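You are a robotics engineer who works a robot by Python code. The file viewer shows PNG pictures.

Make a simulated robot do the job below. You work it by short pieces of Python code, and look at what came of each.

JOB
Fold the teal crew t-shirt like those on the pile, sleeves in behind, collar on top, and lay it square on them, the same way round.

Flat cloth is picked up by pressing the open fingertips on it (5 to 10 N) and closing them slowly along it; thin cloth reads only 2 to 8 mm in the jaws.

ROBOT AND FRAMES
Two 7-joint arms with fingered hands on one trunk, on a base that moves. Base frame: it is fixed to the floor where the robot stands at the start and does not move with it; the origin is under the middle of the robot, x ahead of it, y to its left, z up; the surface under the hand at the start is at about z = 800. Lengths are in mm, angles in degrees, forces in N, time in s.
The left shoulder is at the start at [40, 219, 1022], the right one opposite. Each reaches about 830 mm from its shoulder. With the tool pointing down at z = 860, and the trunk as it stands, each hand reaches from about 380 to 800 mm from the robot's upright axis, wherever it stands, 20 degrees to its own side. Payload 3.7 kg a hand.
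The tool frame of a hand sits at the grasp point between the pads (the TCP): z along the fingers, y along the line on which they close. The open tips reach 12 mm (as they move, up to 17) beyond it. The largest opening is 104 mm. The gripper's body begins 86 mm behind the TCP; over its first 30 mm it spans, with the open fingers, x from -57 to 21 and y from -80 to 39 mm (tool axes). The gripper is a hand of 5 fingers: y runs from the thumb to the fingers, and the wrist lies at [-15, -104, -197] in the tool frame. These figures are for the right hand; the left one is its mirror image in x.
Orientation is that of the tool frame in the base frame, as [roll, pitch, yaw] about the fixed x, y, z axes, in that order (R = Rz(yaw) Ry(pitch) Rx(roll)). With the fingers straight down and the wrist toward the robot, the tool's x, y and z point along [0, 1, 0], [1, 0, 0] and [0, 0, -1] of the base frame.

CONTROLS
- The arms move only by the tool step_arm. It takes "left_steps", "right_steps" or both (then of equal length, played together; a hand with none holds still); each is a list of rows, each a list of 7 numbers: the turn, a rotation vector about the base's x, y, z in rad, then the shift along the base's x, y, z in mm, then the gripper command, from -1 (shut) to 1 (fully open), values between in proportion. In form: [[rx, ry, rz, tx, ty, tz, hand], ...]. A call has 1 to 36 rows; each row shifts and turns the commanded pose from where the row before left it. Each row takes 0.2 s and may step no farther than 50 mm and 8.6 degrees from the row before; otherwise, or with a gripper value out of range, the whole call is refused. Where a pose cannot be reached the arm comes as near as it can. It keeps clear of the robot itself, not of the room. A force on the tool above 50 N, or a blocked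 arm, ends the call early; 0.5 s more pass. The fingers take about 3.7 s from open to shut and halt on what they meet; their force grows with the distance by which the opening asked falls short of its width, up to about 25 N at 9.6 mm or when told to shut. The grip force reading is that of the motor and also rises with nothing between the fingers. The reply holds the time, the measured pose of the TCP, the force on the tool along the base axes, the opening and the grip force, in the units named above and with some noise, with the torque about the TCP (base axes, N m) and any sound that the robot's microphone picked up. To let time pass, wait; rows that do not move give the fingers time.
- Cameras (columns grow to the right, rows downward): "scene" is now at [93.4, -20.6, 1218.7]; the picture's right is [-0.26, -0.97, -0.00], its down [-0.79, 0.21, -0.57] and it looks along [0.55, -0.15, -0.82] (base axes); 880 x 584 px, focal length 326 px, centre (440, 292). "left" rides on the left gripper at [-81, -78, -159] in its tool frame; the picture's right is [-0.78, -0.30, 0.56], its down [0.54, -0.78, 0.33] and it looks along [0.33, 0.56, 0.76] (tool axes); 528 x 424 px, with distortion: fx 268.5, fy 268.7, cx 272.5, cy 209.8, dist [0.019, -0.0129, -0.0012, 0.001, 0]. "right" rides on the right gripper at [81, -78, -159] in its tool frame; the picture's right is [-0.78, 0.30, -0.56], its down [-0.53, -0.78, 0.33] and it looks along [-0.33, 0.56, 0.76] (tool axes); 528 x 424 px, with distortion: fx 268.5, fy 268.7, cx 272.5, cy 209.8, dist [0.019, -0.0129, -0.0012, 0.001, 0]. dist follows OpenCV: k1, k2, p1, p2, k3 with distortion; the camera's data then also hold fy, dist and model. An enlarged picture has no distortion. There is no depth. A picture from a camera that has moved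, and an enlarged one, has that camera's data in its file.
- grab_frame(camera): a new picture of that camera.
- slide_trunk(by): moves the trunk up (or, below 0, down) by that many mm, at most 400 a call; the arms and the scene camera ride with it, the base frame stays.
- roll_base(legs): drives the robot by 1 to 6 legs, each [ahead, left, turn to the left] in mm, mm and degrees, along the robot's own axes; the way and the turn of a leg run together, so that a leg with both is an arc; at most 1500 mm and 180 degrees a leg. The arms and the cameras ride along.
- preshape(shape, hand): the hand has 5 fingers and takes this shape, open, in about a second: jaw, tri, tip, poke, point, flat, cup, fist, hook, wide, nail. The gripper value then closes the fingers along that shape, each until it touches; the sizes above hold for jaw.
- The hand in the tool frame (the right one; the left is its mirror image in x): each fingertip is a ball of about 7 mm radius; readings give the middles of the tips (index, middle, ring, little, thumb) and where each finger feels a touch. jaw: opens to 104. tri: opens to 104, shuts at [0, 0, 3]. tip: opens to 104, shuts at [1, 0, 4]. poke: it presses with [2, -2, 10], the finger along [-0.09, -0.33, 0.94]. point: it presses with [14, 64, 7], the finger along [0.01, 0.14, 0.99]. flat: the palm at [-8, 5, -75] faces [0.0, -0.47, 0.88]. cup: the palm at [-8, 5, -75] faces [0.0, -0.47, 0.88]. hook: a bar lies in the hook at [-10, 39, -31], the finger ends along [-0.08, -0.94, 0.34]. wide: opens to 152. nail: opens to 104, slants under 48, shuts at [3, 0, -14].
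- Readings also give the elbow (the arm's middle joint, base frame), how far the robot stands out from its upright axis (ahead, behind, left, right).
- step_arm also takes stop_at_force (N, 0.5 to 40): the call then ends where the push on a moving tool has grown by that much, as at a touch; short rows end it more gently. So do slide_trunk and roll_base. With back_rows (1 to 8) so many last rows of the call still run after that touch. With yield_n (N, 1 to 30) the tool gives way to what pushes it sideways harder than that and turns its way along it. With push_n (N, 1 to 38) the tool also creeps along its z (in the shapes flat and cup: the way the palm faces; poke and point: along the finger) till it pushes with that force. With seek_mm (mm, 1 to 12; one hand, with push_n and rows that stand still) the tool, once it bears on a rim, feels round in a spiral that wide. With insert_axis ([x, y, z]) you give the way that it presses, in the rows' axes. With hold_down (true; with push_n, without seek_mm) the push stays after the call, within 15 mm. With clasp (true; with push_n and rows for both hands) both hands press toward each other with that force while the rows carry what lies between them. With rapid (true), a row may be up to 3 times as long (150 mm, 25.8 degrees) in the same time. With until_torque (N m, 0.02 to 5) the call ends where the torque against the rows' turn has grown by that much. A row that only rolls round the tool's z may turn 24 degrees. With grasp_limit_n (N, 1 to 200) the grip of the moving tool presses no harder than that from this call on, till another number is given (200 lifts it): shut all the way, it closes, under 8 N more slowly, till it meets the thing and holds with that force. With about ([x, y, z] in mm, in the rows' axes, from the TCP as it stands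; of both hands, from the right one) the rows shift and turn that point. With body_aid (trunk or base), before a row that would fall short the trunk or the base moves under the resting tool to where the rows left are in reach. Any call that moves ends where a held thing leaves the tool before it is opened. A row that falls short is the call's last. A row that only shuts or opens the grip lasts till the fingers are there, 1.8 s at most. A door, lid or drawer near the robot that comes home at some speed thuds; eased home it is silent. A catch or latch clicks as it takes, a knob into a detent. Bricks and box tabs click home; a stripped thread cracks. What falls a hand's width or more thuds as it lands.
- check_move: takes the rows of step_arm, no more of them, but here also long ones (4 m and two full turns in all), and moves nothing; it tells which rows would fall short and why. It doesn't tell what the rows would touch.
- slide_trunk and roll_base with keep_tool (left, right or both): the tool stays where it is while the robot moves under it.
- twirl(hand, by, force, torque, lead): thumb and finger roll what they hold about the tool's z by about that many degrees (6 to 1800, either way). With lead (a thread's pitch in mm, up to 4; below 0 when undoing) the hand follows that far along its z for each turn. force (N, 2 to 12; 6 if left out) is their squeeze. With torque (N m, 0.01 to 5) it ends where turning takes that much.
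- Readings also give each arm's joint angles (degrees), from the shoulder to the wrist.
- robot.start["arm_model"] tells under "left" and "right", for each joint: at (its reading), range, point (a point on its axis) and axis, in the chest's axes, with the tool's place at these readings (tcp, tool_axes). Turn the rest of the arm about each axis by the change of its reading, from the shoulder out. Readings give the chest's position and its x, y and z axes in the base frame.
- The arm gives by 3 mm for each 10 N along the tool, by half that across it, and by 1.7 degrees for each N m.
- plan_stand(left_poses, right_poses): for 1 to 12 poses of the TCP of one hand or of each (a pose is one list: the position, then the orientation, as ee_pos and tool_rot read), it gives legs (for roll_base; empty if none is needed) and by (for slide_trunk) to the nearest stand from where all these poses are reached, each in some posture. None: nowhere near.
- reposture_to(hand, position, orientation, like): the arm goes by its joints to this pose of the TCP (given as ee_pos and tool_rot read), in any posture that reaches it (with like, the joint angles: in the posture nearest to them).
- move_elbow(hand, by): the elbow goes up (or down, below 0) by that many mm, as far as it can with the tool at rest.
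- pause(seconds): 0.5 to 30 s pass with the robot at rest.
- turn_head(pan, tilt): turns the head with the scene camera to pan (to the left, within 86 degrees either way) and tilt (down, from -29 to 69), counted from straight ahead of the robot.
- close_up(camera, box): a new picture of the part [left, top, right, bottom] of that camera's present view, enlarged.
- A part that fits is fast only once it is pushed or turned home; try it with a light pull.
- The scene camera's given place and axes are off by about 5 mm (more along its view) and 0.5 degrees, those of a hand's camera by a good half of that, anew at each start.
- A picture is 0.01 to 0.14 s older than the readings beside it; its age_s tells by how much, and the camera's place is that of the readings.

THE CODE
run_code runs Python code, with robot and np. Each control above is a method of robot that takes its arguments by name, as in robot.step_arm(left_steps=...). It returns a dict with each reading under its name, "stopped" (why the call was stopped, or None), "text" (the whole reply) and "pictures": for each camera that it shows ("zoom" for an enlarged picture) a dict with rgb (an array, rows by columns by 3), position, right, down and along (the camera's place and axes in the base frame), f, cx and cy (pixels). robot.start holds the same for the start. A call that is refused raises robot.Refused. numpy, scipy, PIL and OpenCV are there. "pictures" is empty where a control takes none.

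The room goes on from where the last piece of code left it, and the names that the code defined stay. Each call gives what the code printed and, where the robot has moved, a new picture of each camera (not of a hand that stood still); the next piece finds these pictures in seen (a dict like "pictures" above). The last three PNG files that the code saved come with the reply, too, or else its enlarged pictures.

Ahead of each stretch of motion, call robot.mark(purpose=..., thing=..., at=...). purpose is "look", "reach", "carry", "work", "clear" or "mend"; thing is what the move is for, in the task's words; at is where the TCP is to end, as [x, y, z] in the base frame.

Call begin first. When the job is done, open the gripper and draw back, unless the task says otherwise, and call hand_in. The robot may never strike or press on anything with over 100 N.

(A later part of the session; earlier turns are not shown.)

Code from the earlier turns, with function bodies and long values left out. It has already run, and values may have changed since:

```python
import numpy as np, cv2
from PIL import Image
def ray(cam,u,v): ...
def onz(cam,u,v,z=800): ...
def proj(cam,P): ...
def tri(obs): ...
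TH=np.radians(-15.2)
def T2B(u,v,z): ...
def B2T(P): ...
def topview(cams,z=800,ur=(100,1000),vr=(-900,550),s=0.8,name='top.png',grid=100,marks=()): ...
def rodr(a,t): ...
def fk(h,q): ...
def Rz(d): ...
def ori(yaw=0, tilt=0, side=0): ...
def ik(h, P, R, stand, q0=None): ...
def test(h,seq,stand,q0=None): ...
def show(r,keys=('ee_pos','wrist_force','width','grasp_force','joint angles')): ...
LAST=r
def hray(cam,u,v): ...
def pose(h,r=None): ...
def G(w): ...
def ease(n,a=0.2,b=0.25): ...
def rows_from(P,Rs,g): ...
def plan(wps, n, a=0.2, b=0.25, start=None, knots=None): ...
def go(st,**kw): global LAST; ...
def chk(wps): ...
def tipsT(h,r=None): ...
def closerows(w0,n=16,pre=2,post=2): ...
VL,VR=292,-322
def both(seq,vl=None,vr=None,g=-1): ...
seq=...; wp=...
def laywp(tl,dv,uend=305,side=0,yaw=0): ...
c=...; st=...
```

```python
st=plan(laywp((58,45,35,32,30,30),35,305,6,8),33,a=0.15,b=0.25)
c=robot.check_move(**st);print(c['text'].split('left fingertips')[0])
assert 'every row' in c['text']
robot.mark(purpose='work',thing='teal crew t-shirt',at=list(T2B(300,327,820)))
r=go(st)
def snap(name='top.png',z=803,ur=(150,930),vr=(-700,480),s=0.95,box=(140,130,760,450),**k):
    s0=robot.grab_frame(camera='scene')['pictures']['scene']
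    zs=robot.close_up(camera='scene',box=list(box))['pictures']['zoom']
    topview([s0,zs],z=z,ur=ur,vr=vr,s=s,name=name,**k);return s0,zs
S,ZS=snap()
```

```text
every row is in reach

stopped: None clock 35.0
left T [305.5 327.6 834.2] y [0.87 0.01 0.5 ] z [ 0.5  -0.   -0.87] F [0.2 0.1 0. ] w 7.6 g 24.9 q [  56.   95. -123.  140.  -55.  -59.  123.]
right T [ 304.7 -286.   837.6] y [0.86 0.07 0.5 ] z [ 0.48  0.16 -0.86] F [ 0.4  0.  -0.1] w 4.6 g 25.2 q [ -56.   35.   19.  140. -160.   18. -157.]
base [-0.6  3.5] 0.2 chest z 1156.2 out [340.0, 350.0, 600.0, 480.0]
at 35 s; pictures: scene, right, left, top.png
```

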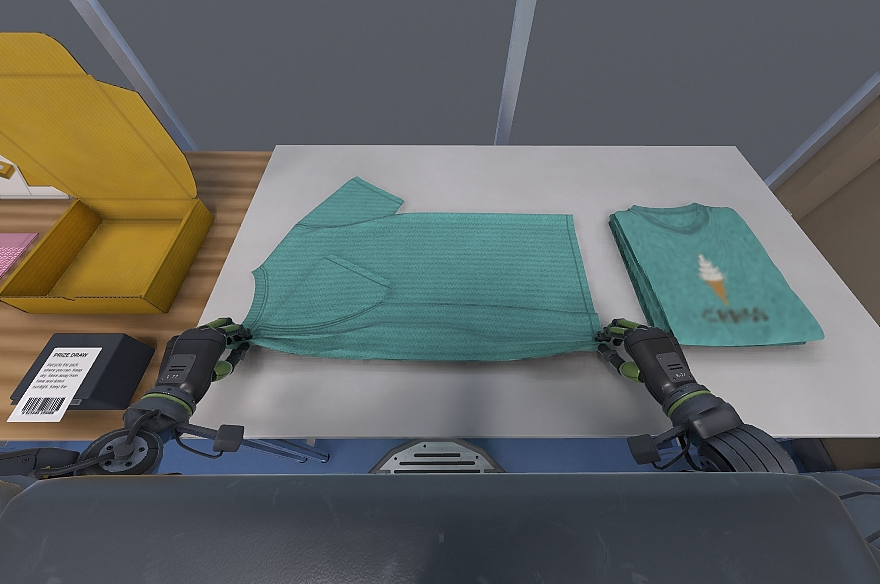

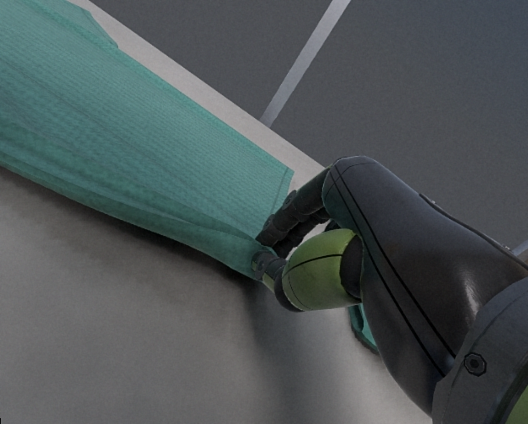

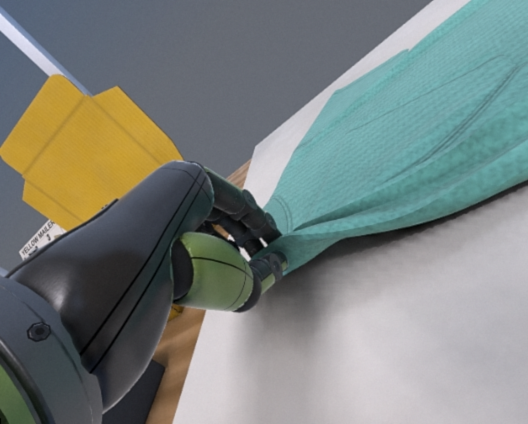

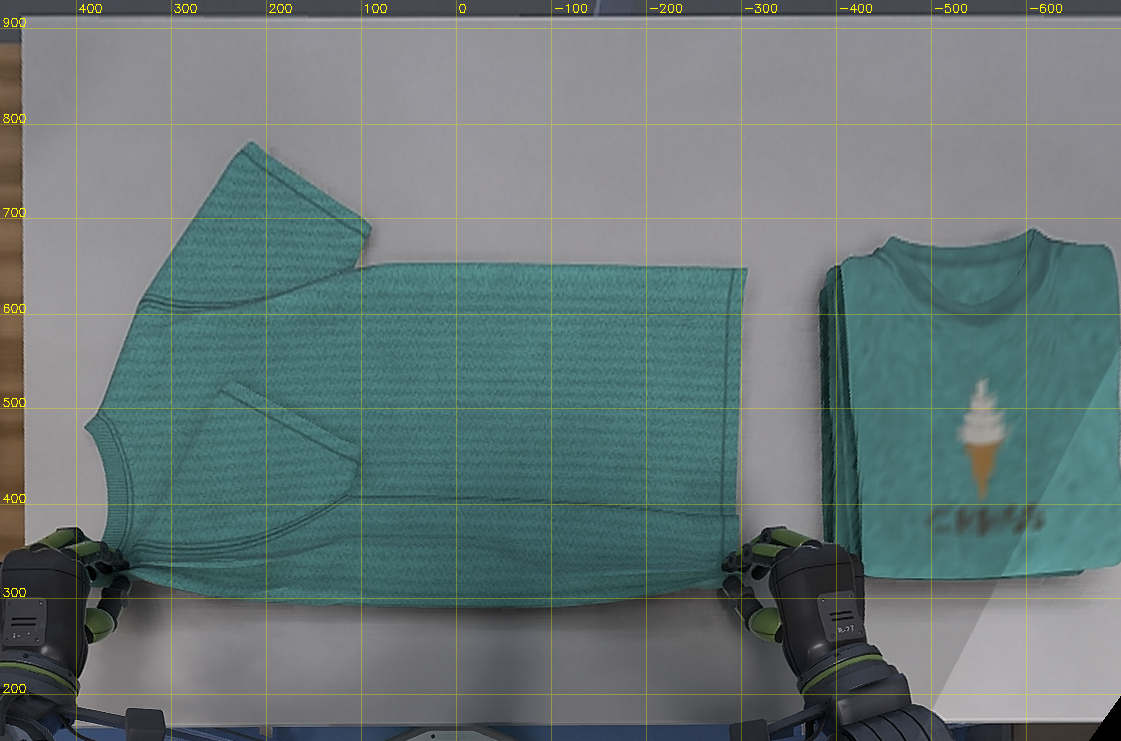

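```python
OL=ori(0,30);OR=ori(8,30,6)
st=plan({'left':[(294,328,815,OL,-1)],'right':[(294,-287,819,OR,-1)]},4,a=0.3,b=0.5)
n=6
for h in ('left','right'):
    for i in range(n):
        st[h+'_steps'].append([0,0,0,*[float(x) for x in T2B(-15/n,0,9/n)],G(6+30*(i+1)/n)])
    st[h+'_steps'].append([0,0,0,0,0,0,G(36)])
c=robot.check_move(**st);print(c['text'].split('left fingertips')[0])
```

```text
every row is in reach
at 35 s; pictures: scene
```

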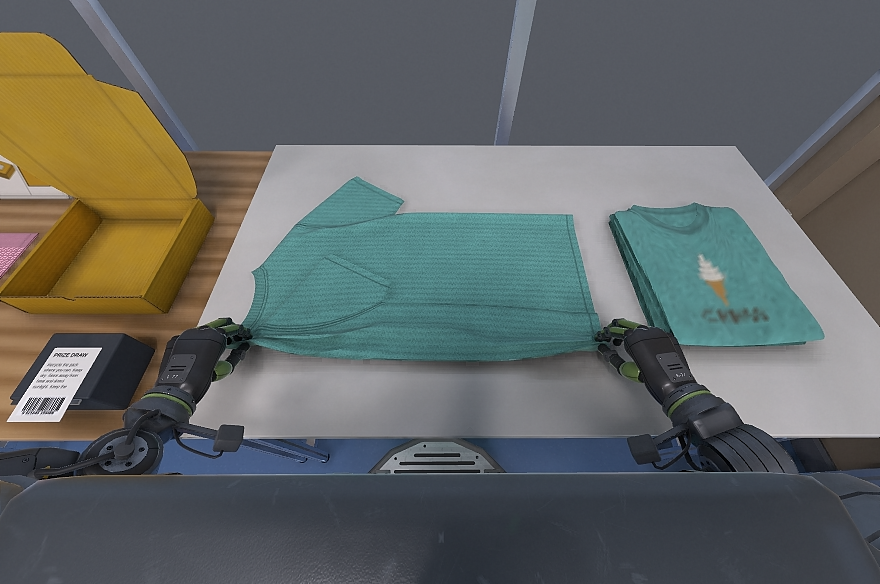

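```python
robot.mark(purpose='clear',thing='teal crew t-shirt',at=list(T2B(279,328,824)))
r=go(st)
S,ZS=snap()
print(r['left_fingertips'],r['right_fingertips'])
```

```text
stopped: None clock 37.4
left T [278.3 327.8 823.7] y [ 0.86 -0.    0.5 ] z [ 0.5   0.   -0.86] F [0.2 0.1 0.2] w 36.8 g 0.1 q [  52.   94. -127.  139.  -62.  -63.  126.]
right T [ 278.7 -286.7  828.6] y [0.86 0.07 0.5 ] z [ 0.48  0.16 -0.86] F [ 0.4 -0.4 -0.1] w 35.4 g 0.1 q [ -62.   33.   19.  140. -161.   13. -159.]
base [-0.6  3.5] 0.2 chest z 1156.0 out [320.0, 350.0, 610.0, 470.0]
[[-5.9, 25.8, 3.9], [11.4, 24.2, 4.0], [26.4, 25.8, -0.1], [42.9, 28.3, -11.7], [-0.3, -26.3, 3.9]] [[5.7, 25.0, 3.5], [-11.1, 25.6, 3.8], [-26.7, 25.6, -0.2], [-43.0, 27.0, -12.6], [0.0, -25.4, 3.1]]
at 38 s; pictures: scene, right, left, top.png
```

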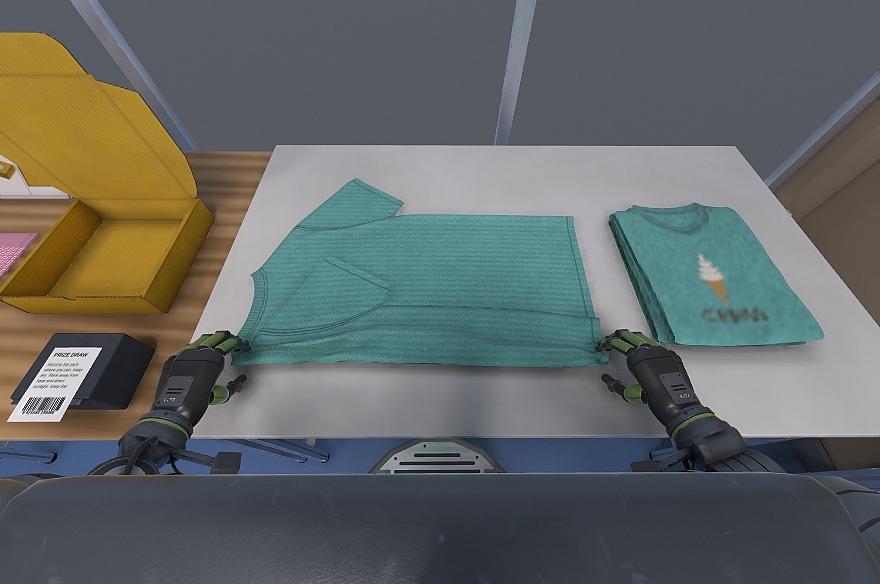

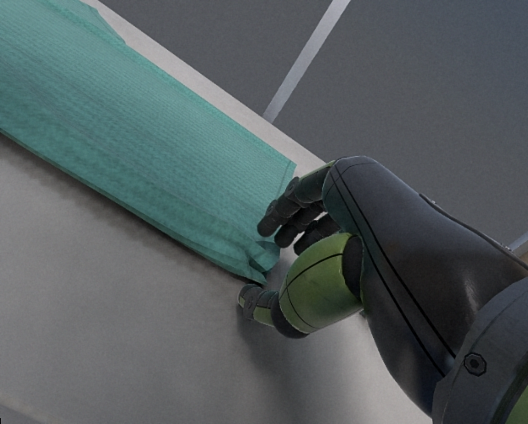

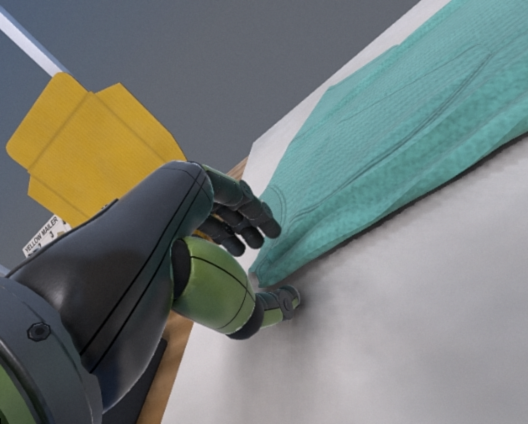

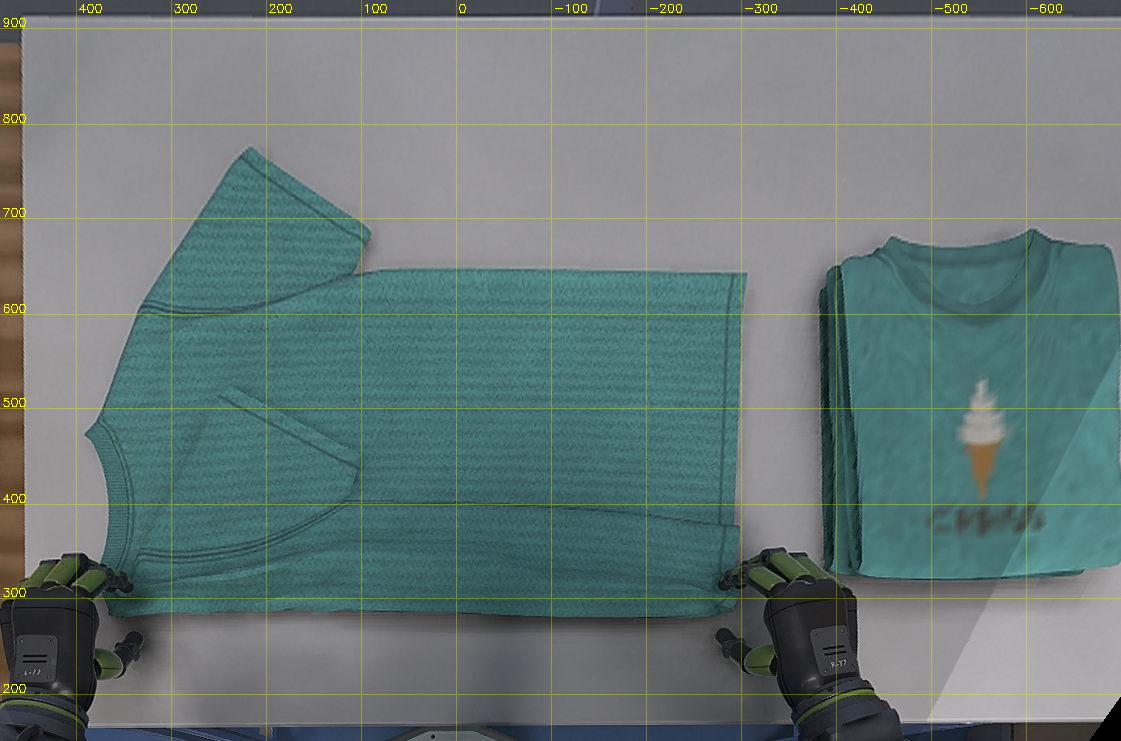

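```python
zr=robot.close_up(camera='right',box=[190,200,320,305])['pictures']['zoom']
zl=robot.close_up(camera='left',box=[220,180,380,310])['pictures']['zoom']
Image.fromarray(np.hstack([zl['rgb'],zr['rgb']])).save('h.png')
za=robot.close_up(camera='scene',box=[220,240,420,380])['pictures']['zoom'];Image.fromarray(za['rgb']).save('a.png')
zb=robot.close_up(camera='scene',box=[490,290,630,385])['pictures']['zoom'];Image.fromarray(zb['rgb']).save('b.png')
```

```text
at 38 s; pictures: h.png, a.png, b.png
```

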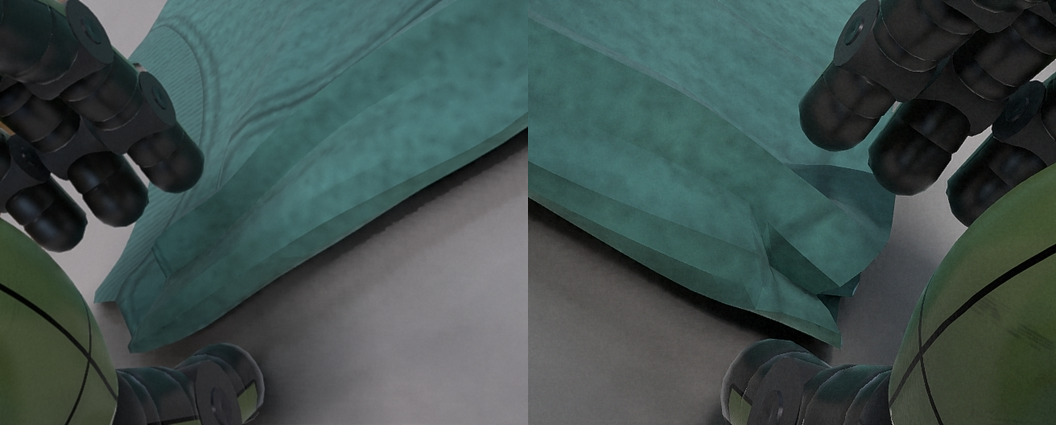

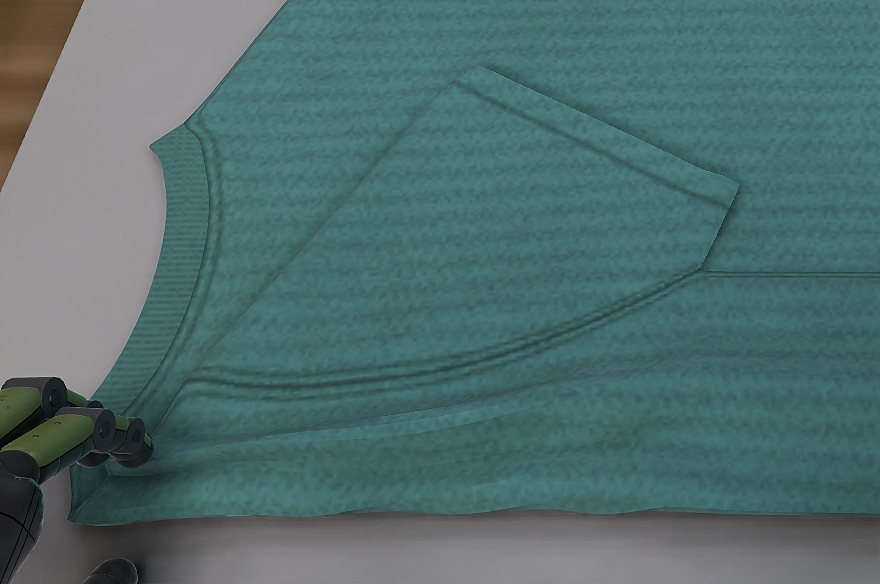

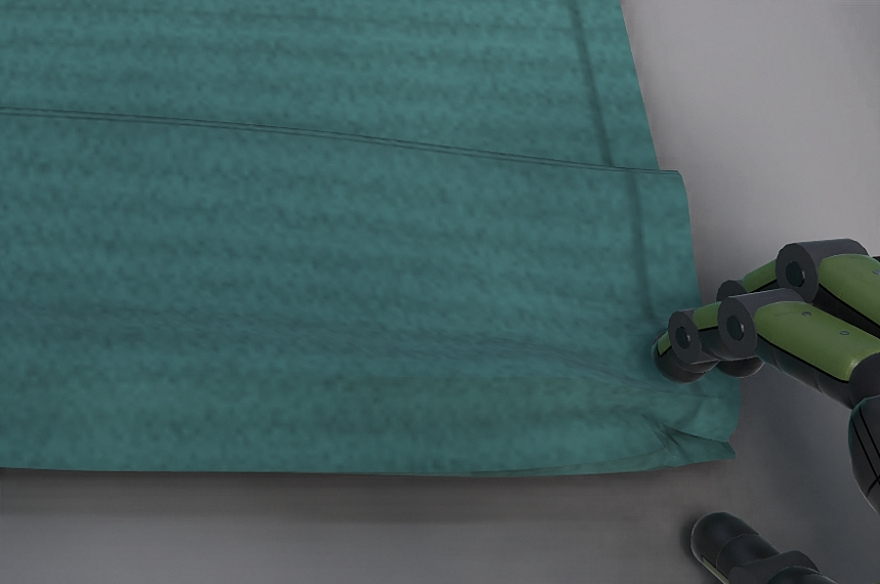

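```python
QL=[74,33,-89,51,68,-41,28];QR=[76,35,-94,48,-105,38,-158]
def test2(seq,stand,ql=QL,qr=QR,pr=True):
    # seq of ((u,v,z,yaw,tilt[,side]) left,(..) right)
    out=[]
    for a,b in seq:
        s=''
        ql,e,ea,jl=ik('left',T2B(*a[:3]),ori(*a[3:]),stand,ql);s+='L%s e%.0f/%.0f %s'%(a,e,ea,ql.round().astype(int))
        qr,e2,ea2,jr=ik('right',T2B(*b[:3]),ori(*b[3:]),stand,qr);s+=' | R%s e%.0f/%.0f %s'%(b,e2,ea2,qr.round().astype(int))
        if pr: print(s)
    return ql,qr
print('fold 2')
for st_ in [(0,3,0,1156),(0,3,0,1100)]:
    print(st_);test2([((735,205,812,0,0),(625,-283,815,0,0)),((560,205,950,0,12),(545,-283,880,0,12)),((385,205,822,0,25),(480,-283,822,0,25))],st_)
print('fold 3 start')
for st_ in [(-60,30,-40,1100),(-80,0,-45,1100),(-60,0,-35,1100)]:
    print(st_);test2([((525,-280,812,-85,0),(305,-280,815,-90,0)),((525,-130,980,-85,5),(305,-130,980,-90,5))],st_)
print('fold 3 end, fold-end grasp')
for st_ in [(-110,400,-40,1100),(-110,400,-50,1100),(-110,330,-45,1100)]:
    print(st_);test2([((525,200,980,-85,10),(305,200,980,-90,10)),((525,340,830,-85,15),(305,340,830,-90,15)),((525,60,820,-85,0),(305,60,820,-90,0)),((525,150,1200,-85,30),(305,150,1200,-90,30))],st_)
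print('place')
for st_ in [(-60,-480,0,1156),(-100,-400,-10,1156)]:
    print(st_);test2([((700,-410,1200,-5,45),(700,-630,1200,5,45)),((500,-410,1020,-5,35),(500,-630,1020,5,35)),((335,-410,855,-5,30),(335,-630,855,5,30))],st_)
```

```text
fold 2
(0, 3, 0, 1156)
L(735, 205, 812, 0, 0) e0/0 [ 75   7 -84  16  74 -41  13] | R(625, -283, 815, 0, 0) e0/0 [  76   45  -94   75 -123   44 -135]
L(560, 205, 950, 0, 12) e0/0 [ 72  51 -74 111  37 -71  63] | R(545, -283, 880, 0, 12) e0/0 [  72   64  -88  109 -147   50 -113]
L(385, 205, 822, 0, 25) e0/0 [ 40  63 -90 137 -23 -75  96] | R(480, -283, 822, 0, 25) e6/2 [  -7   26    3  119 -161   50 -169]
(0, 3, 0, 1100)
L(735, 205, 812, 0, 0) e0/0 [ 80  14 -87  31  71 -47  22] | R(625, -283, 815, 0, 0) e0/0 [  82   47  -94   79 -118   50 -137]
L(560, 205, 950, 0, 12) e0/0 [ 85  51 -79 111  46 -73  63] | R(545, -283, 880, 0, 12) e0/0 [  82   66  -89  112 -138   55 -118]
L(385, 205, 822, 0, 25) e21/0 [ 51  64 -92 141 -13 -77  94] | R(480, -283, 822, 0, 25) e3/1 [  -2   25    5  126 -161   62 -169]
fold 3 start
(-60, 30, -40, 1100)
L(525, -280, 812, -85, 0) e0/0 [ 75  28 -79  58  88 -51 -20] | R(305, -280, 815, -90, 0) e0/0 [  83    4  -98   87 -123  107  -47]
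L(525, -130, 980, -85, 5) e0/0 [ 85  58 -70  90  97 -65 -15] | R(305, -130, 980, -90, 5) e0/0 [115 -20 -99  81 -87 112 -36]
(-80, 0, -45, 1100)
L(525, -280, 812, -85, 0) e0/0 [ 74  41 -78  67  90 -51 -20] | R(305, -280, 815, -90, 0) e0/0 [  84   -9 -100   76 -122  105  -50]
L(525, -130, 980, -85, 5) e0/0 [ 83  70 -69  92 102 -65 -20] | R(305, -130, 980, -90, 5) e37/5 [111 -20 -93  83 -94 112 -39]
(-60, 0, -35, 1100)
L(525, -280, 812, -85, 0) e0/0 [ 75  25 -78  58  89 -52 -23] | R(305, -280, 815, -90, 0) e0/0 [  83    6  -99   92 -120  110  -40]
L(525, -130, 980, -85, 5) e0/0 [ 85  54 -70  88  99 -66 -18] | R(305, -130, 980, -90, 5) e0/0 [ 117  -20 -101   82  -82  112  -31]
fold 3 end, fold-end grasp
(-110, 400, -40, 1100)
L(525, 200, 980, -85, 10) e0/0 [ 83  49 -68  73 100 -62 -25] | R(305, 200, 980, -90, 10) e8/1 [ 112  -20 -102   71  -97  112  -47]
L(525, 340, 830, -85, 15) e0/0 [ 56  72 -65  84 121 -43 -55] | R(305, 340, 830, -90, 15) e86/15 [  84  -20 -101   84 -120  112  -32]
L(525, 60, 820, -85, 0) e0/0 [ 81  10 -81  18 106 -55 -46] | R(305, 60, 820, -90, 0) e0/0 [  87   -1 -102   71 -120   98  -56]
L(525, 150, 1200, -85, 30) e0/0 [103  41 -67  59 111 -61 -27] | R(305, 150, 1200, -90, 30) e19/3 [ 141  -20 -111   62  -91  112  -73]
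(-110, 400, -50, 1100)
L(525, 200, 980, -85, 10) e0/0 [ 82  67 -69  84 102 -59 -22] | R(305, 200, 980, -90, 10) e41/6 [ 106  -20  -93   77 -108  112  -51]
L(525, 340, 830, -85, 15) e0/0 [ 65  89 -84  91 139 -34 -66] | R(305, 340, 830, -90, 15) e115/19 [  76  -20  -97   89 -135  112  -41]
L(525, 60, 820, -85, 0) e0/0 [  87   35 -103   49  117  -44  -32] | R(305, 60, 820, -90, 0) e0/0 [  81  -15  -94   58 -131   99  -67]
L(525, 150, 1200, -85, 30) e0/0 [116  60 -88  71 120 -55 -24] | R(305, 150, 1200, -90, 30) e45/7 [ 137  -20  -97   66 -102  112  -74]
(-110, 330, -45, 1100)
L(525, 200, 980, -85, 10) e0/0 [ 81  70 -67  86 106 -61 -28] | R(305, 200, 980, -90, 10) e57/8 [ 110  -20  -93   81 -100  112  -42]
L(525, 340, 830, -85, 15) e0/0 [ 63  89 -83  88 144 -40 -75] | R(305, 340, 830, -90, 15) e139/23 [  76  -20  -97   91 -130  112  -34]
L(525, 60, 820, -85, 0) e0/0 [  88   40 -104   59  115  -42  -31] | R(305, 60, 820, -90, 0) e0/0 [  81  -15  -96   66 -127  105  -56]
L(525, 150, 1200, -85, 30) e0/0 [116  62 -86  73 124 -58 -28] | R(305, 150, 1200, -90, 30) e59/9 [ 145  -20 -100   70  -90  112  -67]
place
(-60, -480, 0, 1156)
L(700, -410, 1200, -5, 45) e0/0 [ 95  18 -76  66  24 -49  61] | R(700, -630, 1200, 5, 45) e0/0 [  94   29  -75   70 -151   44 -125]
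L(500, -410, 1020, -5, 35) e0/0 [ 77  35 -82 118  10 -79  81] | R(500, -630, 1020, 5, 35) e7/2 [ 105   48 -112  122 -161   63  -84]
L(335, -410, 855, -5, 30) e0/0 [  53   36 -101  134  -20  -95   94] | R(335, -630, 855, 5, 30) e43/10 [ 104   12 -144  139 -161  100  -35]
(-100, -400, -10, 1156)
L(700, -410, 1200, -5, 45) e0/0 [ 97  17 -81  57  22 -50  65] | R(700, -630, 1200, 5, 45) e0/0 [ 100    8  -87   30 -109   20 -160]
L(500, -410, 1020, -5, 35) e0/0 [ 82  33 -87 111  11 -84  87] | R(500, -630, 1020, 5, 35) e0/0 [  72   44  -73  104 -160   49 -117]
L(335, -410, 855, -5, 30) e0/0 [  60   28 -103  126  -12 -104  102] | R(335, -630, 855, 5, 30) e12/4 [  -2   26  -12  125 -161   50 -169]
at 38 s; pictures: none, as the robot has not moved
```

```python
wp={'left':[(282,326,865,ori(0,28),G(36)),(500,265,915,ori(0,12),G(38)),(715,213,880,ori(0,0),G(38)),(733,208,860,ori(0,0),G(38))],
    'right':[(290,-288,870,ori(8,28,6),G(36)),(460,-288,915,ori(4,12,3),G(38)),(612,-288,880,ori(0,0),G(38)),(622,-288,862,ori(0,0),G(38))]}
st=plan(wp,18)
c=robot.check_move(**st);print(c['text'].split('left fingertips')[0])
wp2={'left':wp['left']+[(738,208,810,ori(),0),(690,208,880,ori(0,5),0),(560,208,930,ori(0,15),0),(440,208,870,ori(0,25),0),(385,208,820,ori(0,28),0),(330,208,840,ori(0,28),0)],
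     'right':wp['right']+[(625,-288,814,ori(),0),(605,-288,850,ori(0,5),0),(550,-288,875,ori(0,15),0),(505,-288,850,ori(0,25),0),(485,-288,822,ori(0,28),0),(430,-288,842,ori(0,28),0)]}
st2={}
for h,w in wp2.items():
    p0,R0_=pose(h);st2[h+'_steps']=rows_from([p0]+[T2B(*x[:3]) for x in w],[R0_]+[x[3] for x in w],[0]+[x[4] for x in w])
print(robot.check_move(**st2)['text'].split('left fingertips')[0])
```

```text
left hand would fall short: row 3, 4, 5 (row 3: joint 4 at its end (1 is at the shoulder); short by 18.0 mm and 1.0 degrees; another posture of the arm reaches the last pose; with body_aid the robot looks for a place from which the rows are in reach)
right hand would fall short: row 3, 4, 5 (row 3: joint 4 at its end (1 is at the shoulder); short by 16.0 mm and 1.0 degrees; another posture of the arm reaches the last pose; with body_aid the robot looks for a place from which the rows are in reach)

left hand would fall short: row 1, 2, 5, 10 (row 1: joint 4 at its end (1 is at the shoulder); short by 16.0 mm and 1.0 degrees; the last pose is in reach with the trunk moved by 50.0 mm; with body_aid the robot looks for a place from which the rows are in reach)
right hand would fall short: row 1, 2, 9 (row 1: joint 4 at its end (1 is at the shoulder); short by 14.0 mm and 1.0 degrees; another posture of the arm reaches the last pose; with body_aid the robot looks for a place from which the rows are in reach)
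at 38 s; pictures: scene
```

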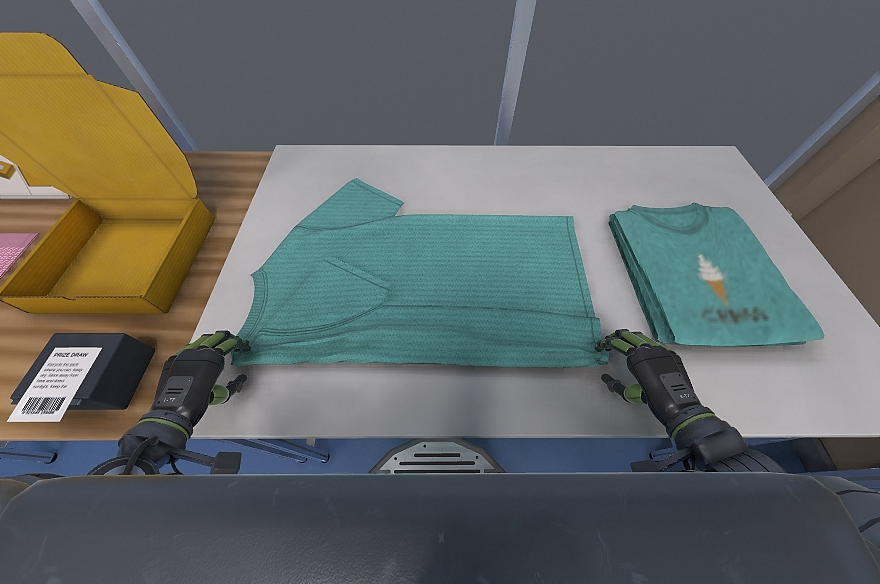

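```python
for zl,dv in [(856,25),(852,30),(850,38)]:
    wp={'left':[(284,328+dv,zl,ori(0,30),G(36)),(360,328+dv*0.6,zl+12,ori(0,22),G(36)),(540,265,915,ori(0,10),G(38)),(733,208,908,ori(0,0),G(38))],
        'right':[(286,-287-dv,zl+4,ori(8,30,6),G(36)),(350,-287-dv*0.7,zl+18,ori(6,22,5),G(36)),(480,-292,912,ori(3,10,2),G(38)),(622,-288,910,ori(0,0),G(38))]}
    st=plan(wp,18)
    c=robot.check_move(**st);t=c['text'].split('left fingertips')[0];print(zl,dv,t)
    if 'every row' in t: break
```

```text
856 25 every row is in reach
at 38 s; pictures: scene
```

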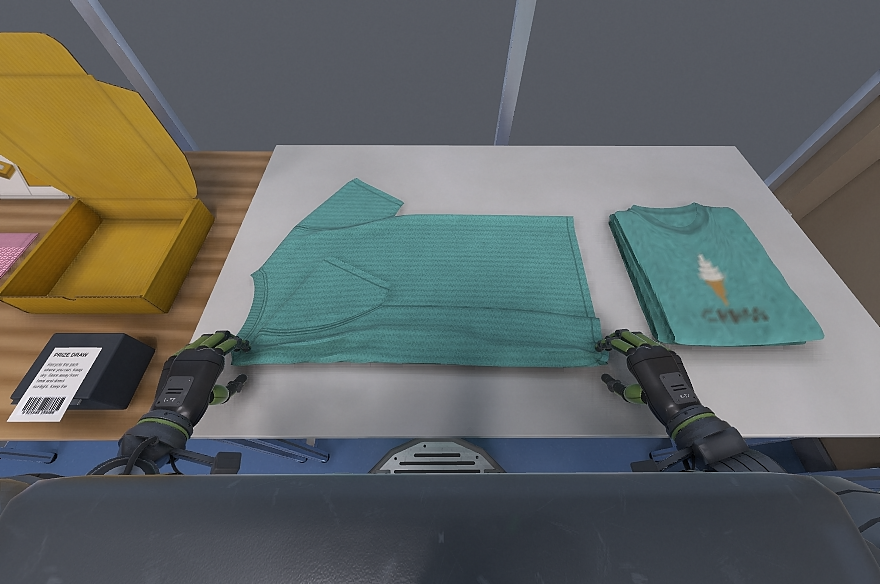

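```python
robot.mark(purpose='reach',thing='far sleeve and hem corner of the t-shirt',at=list(T2B(735,208,812)))
r=go(st)
r=robot.slide_trunk(by=-50);LAST={**LAST,**r};show(LAST)
Lc=robot.grab_frame(camera='left')['pictures']['left'];Rc=robot.grab_frame(camera='right')['pictures']['right']
a=topview([Lc],z=803,ur=(520,860),vr=(30,370),s=1.7,name=None,grid=50,marks=tipsT('left'))
b_=topview([Rc],z=803,ur=(420,760),vr=(-420,-80),s=1.7,name=None,grid=50,marks=tipsT('right'))
Image.fromarray(np.hstack([a,b_])).save('h.png')
S,ZS=snap()
```

```text
stopped: None clock 42.2
left T [734.  209.  908.5] y [ 1.   -0.   -0.01] z [-0.01 -0.   -1.  ] F [ 0.2 -0.   0.4] w 38.6 g 0.2 q [ 82.  18. -80.  38.  65. -54.  24.]
right T [ 622.2 -287.3  908.9] y [ 1. -0.  0.] z [ 0.  0. -1.] F [ 0.1  0.2 -0.1] w 38.0 g 0.0 q [  54.   40.  -40.   83. -137.   75. -154.]
base [-0.6  3.5] 0.2 chest z 1156.5 out [800.0, 350.0, 370.0, 490.0]
stopped: None clock 43.5
left T [733.8 207.5 858.6] y [ 1.   -0.   -0.01] z [-0.01 -0.   -1.  ] F [-0.1  0.3 -0.4] w 38.6 g 0.0 q [ 83.  18. -81.  38.  67. -54.  24.]
right T [ 622.7 -287.6  859.4] y [ 1. -0.  0.] z [ 0. -0. -1.] F [-0.1 -0.  -0.1] w 38.0 g 0.3 q [  55.   40.  -41.   83. -137.   75. -154.]
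base [-0.6  3.5] 0.2 chest z 1105.1 out [800.0, 380.0, 370.0, 490.0]
at 43 s; pictures: scene, right, left, h.png, top.png
```

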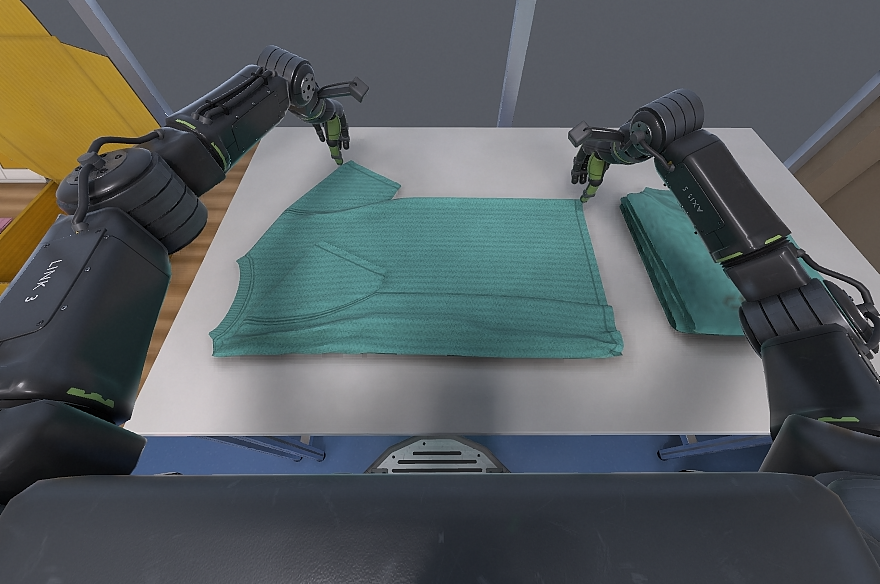

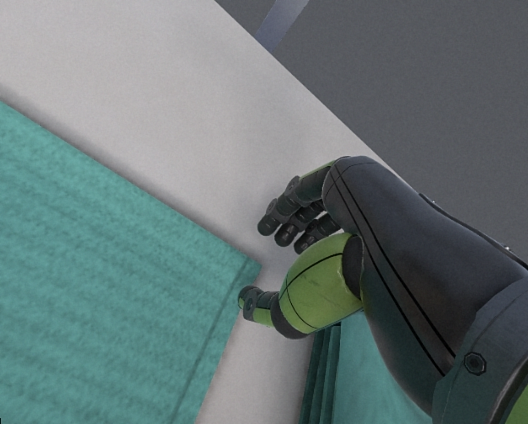

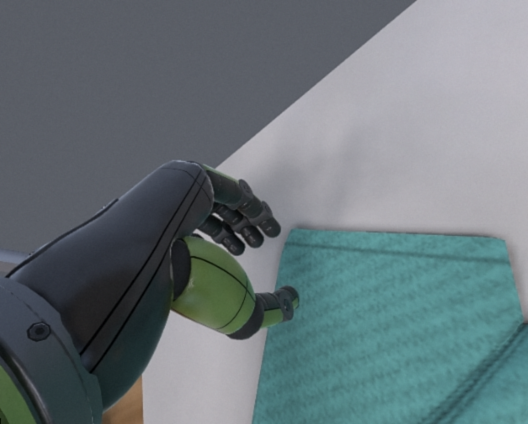

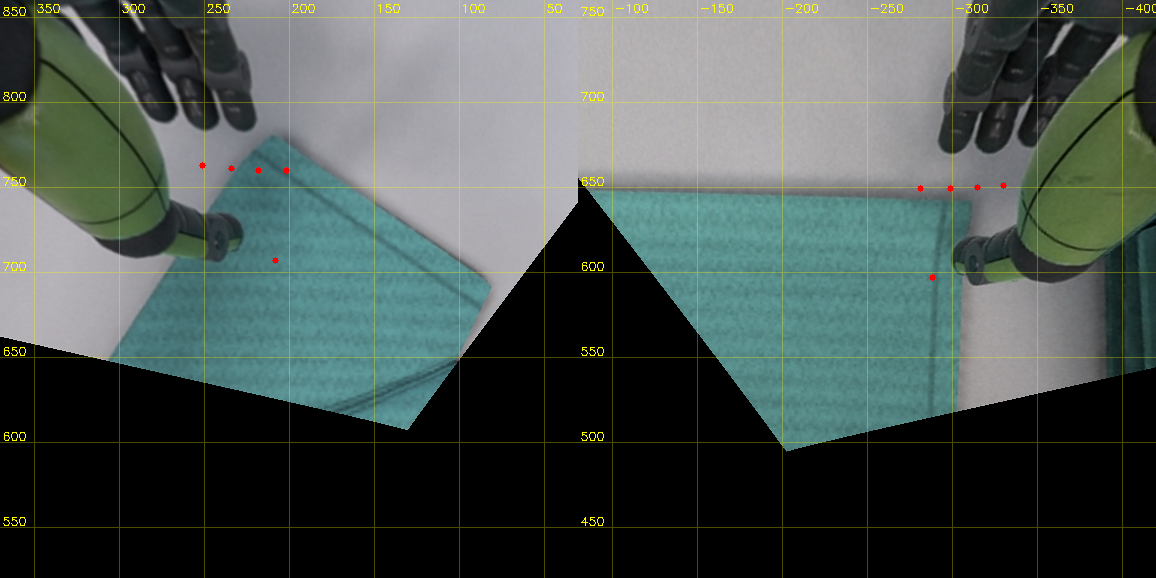

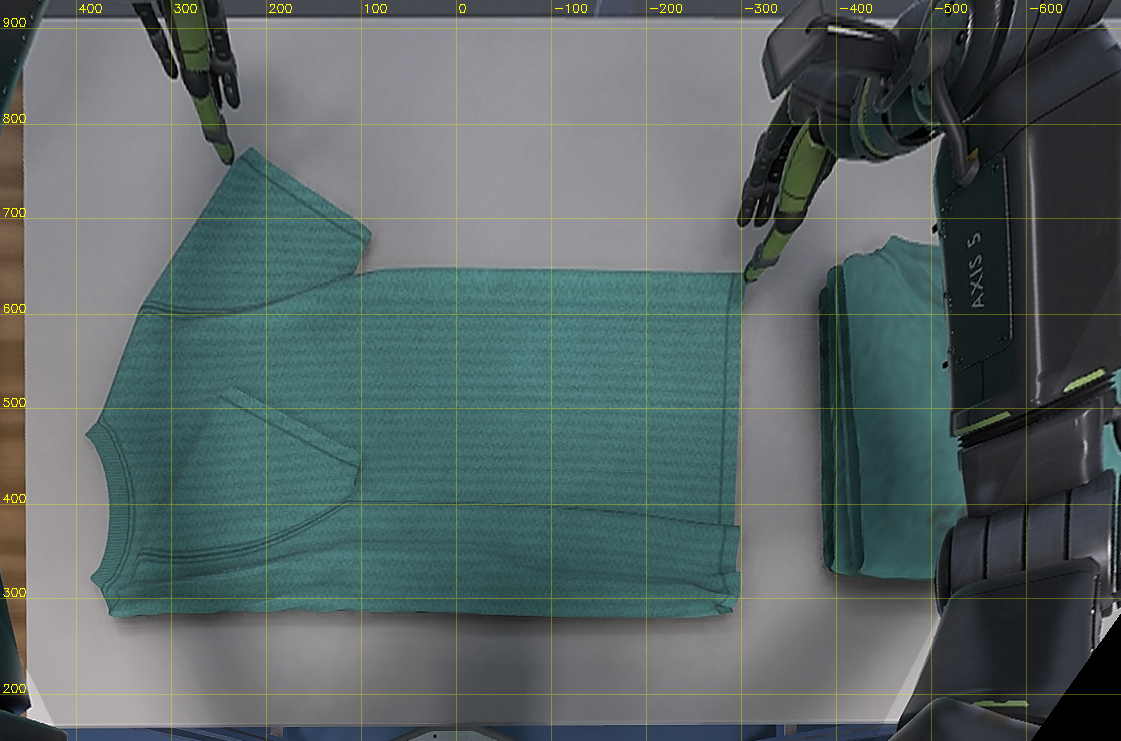

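```python
st=plan({'left':[(736,202,832,ori(),G(38)),(736,202,815,ori(),G(38))],'right':[(608,-287,835,ori(),G(38)),(608,-287,820,ori(),G(38))]},5,a=0.2,b=0.5)
r=go(st)
robot.mark(purpose='work',thing='far sleeve and hem corner of the t-shirt',at=list(T2B(718,202,811)))
def pinchrows(h,w0,shift,n=11,pre=5,post=2):
    y=pose(h)[1][:,1].copy();y[2]=0;y/=np.linalg.norm(y)
    return [[0,0,0,0,0,0,G(w0)]]*pre+[[0,0,0,*[float(x) for x in y*shift/n],G(w0*(1-(i+1)/n))] for i in range(n)]+[[0,0,0,0,0,0,-1]]*post
r=go({h+'_steps':pinchrows(h,38,-18,pre=6) for h in ('left','right')},push_n=7)
print(r['left_fingertips'],r['right_fingertips'])
def handzoom():
    zr=robot.close_up(camera='right',box=[170,190,340,325])['pictures']['zoom']
    zl=robot.close_up(camera='left',box=[200,190,370,325])['pictures']['zoom']
    Image.fromarray(np.hstack([zl['rgb'],zr['rgb']])).save('h.png')
handzoom()
```

```text
stopped: None clock 44.8
left T [735.5 202.5 813.9] y [ 1. -0. -0.] z [-0. -0. -1.] F [-0.   0.1  0.2] w 38.6 g 0.2 q [ 78.  16. -81.  34.  65. -49.  23.]
right T [ 607.9 -287.2  819.9] y [ 1. -0.  0.] z [ 0. -0. -1.] F [0.  0.3 0.2] w 38.0 g 0.0 q [  50.   42.  -42.   86. -139.   71. -152.]
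base [-0.6  3.5] 0.2 chest z 1105.1 out [800.0, 380.0, 350.0, 500.0]
stopped: None clock 49.1
left T [718.5 201.3 810.7] y [ 1.   -0.    0.01] z [ 0.01 -0.01 -1.  ] F [1.  1.1 7.8] w 6.4 g 25.1 q [ 77.  21. -82.  44.  61. -50.  30.]
right T [ 591.  -287.9  812.1] y [ 1.   -0.    0.01] z [ 0.01  0.   -1.  ] F [ 1.7 -0.2  8.1] w 6.9 g 25.5 q [  47.   44.  -42.   90. -139.   70. -149.]
base [-0.6  3.5] 0.2 chest z 1105.2 out [770.0, 380.0, 380.0, 510.0]
[[-7.1, 12.4, 3.8], [10.9, 8.2, 2.7], [26.7, 6.2, -0.1], [43.1, 7.8, -12.0], [-2.0, -1.4, -0.4]] [[7.0, 10.3, 3.5], [-12.6, 10.2, 2.7], [-27.1, 6.0, -0.4], [-42.5, 7.8, -11.7], [1.8, -2.3, -0.3]]
at 49 s; pictures: scene, right, left, h.png
```

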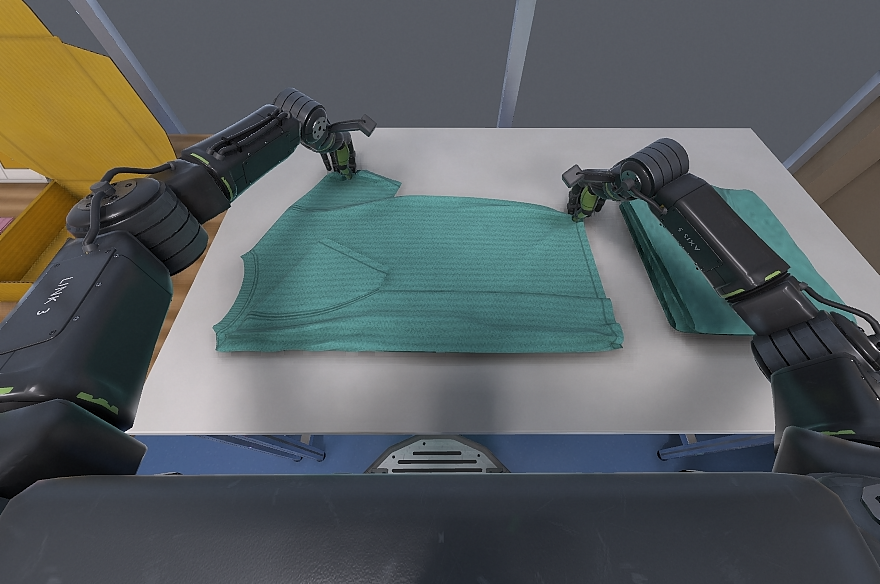

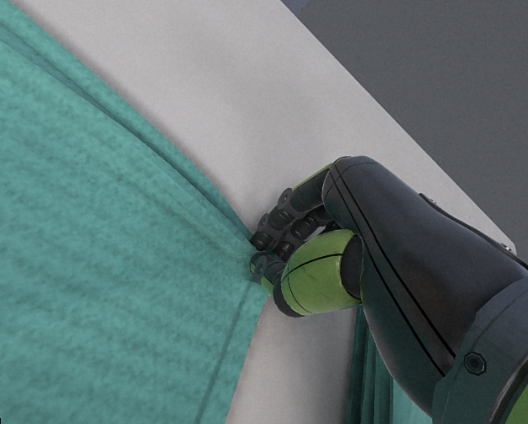

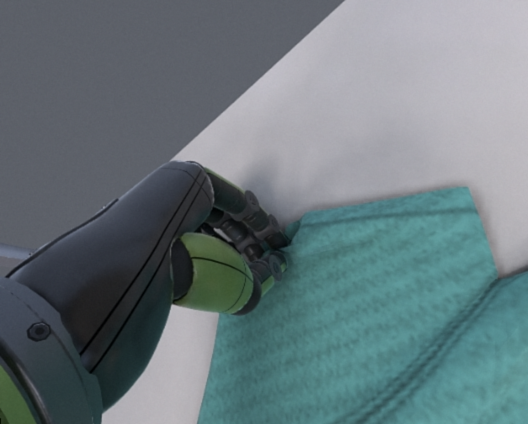

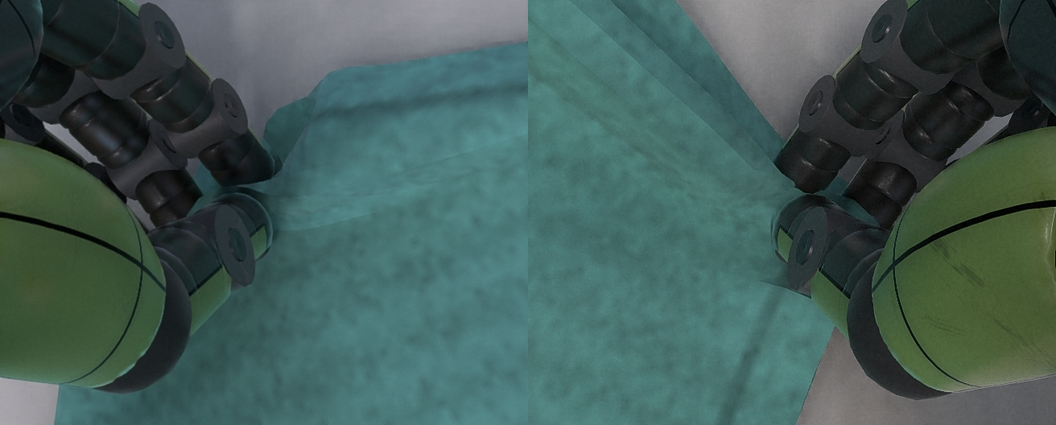

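```python
robot.mark(purpose='work',thing='far side and sleeve of the t-shirt',at=list(T2B(405,202,826)))
st=plan({'left':[(700,202,850,ori(0,3),-1),(645,202,912,ori(0,8),-1),(590,202,935,ori(0,12),-1)],
         'right':[(586,-288,824,ori(0,3),-1),(572,-288,843,ori(0,8),-1),(555,-288,852,ori(0,12),-1)]},12,a=0.3,b=0.25)
r=go(st)
S,ZS=snap()
```

```text
stopped: None clock 52.4
left T [588.8 203.  929.3] y [ 0.98 -0.    0.19] z [ 0.19  0.   -0.98] F [0.  0.2 0.1] w 1.6 g 24.5 q [ 84.  49. -81. 104.  45. -68.  62.]
right T [ 553.5 -287.3  847. ] y [0.98 0.   0.2 ] z [ 0.2   0.   -0.98] F [ 0.6  0.1 -0.2] w 0.0 g 25.4 q [  38.   54.  -38.  109. -146.   66. -138.]
base [-0.6  3.5] 0.2 chest z 1103.6 out [630.0, 380.0, 510.0, 550.0]
at 53 s; pictures: scene, right, left, top.png
```

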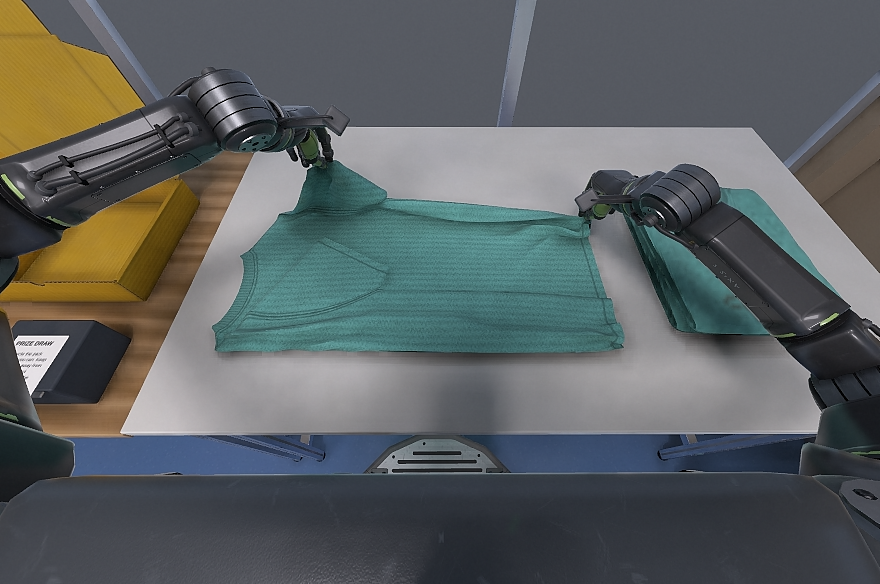

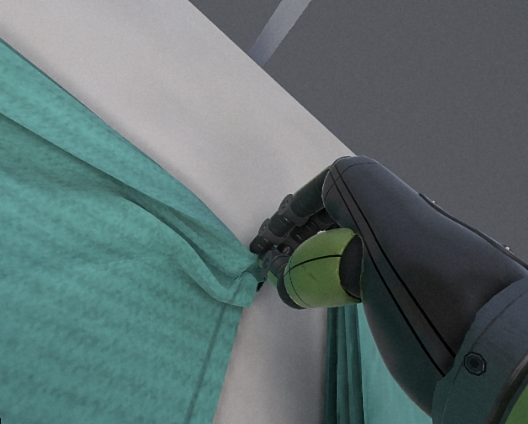

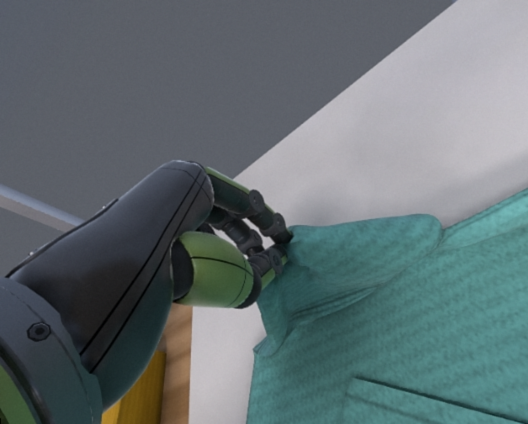

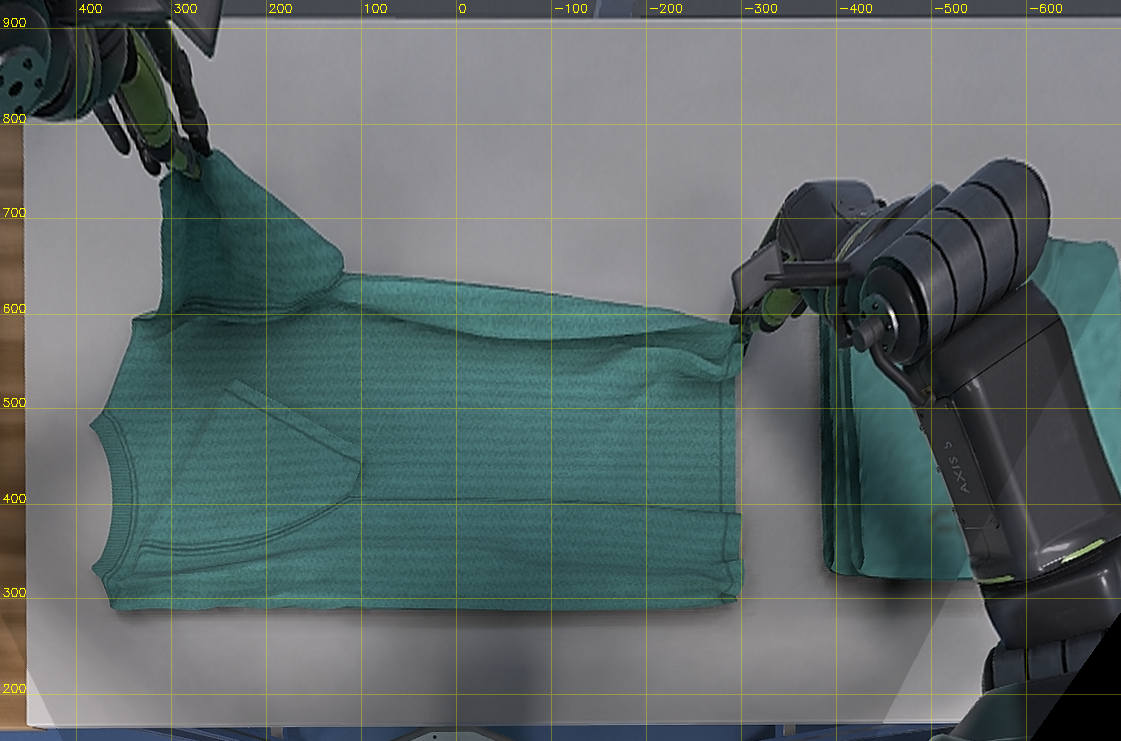

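```python
handzoom()
print(LAST['left_fingertips'],LAST['right_fingertips'])
za=robot.close_up(camera='scene',box=[260,135,420,240])['pictures']['zoom'];Image.fromarray(za['rgb']).save('a.png')
zb=robot.close_up(camera='scene',box=[480,175,630,275])['pictures']['zoom'];Image.fromarray(zb['rgb']).save('b.png')
```

```text
[[-11.9, 11.9, 4.8], [10.0, 5.6, 3.6], [26.4, 2.6, 0.1], [42.4, 5.6, -11.7], [-4.7, 1.7, -1.1]] [[4.8, 8.4, 4.9], [-13.6, 7.6, 4.4], [-27.6, 1.6, 0.2], [-41.8, 4.9, -12.0], [-2.0, 1.4, -0.9]]
at 53 s; pictures: h.png, a.png, b.png
```

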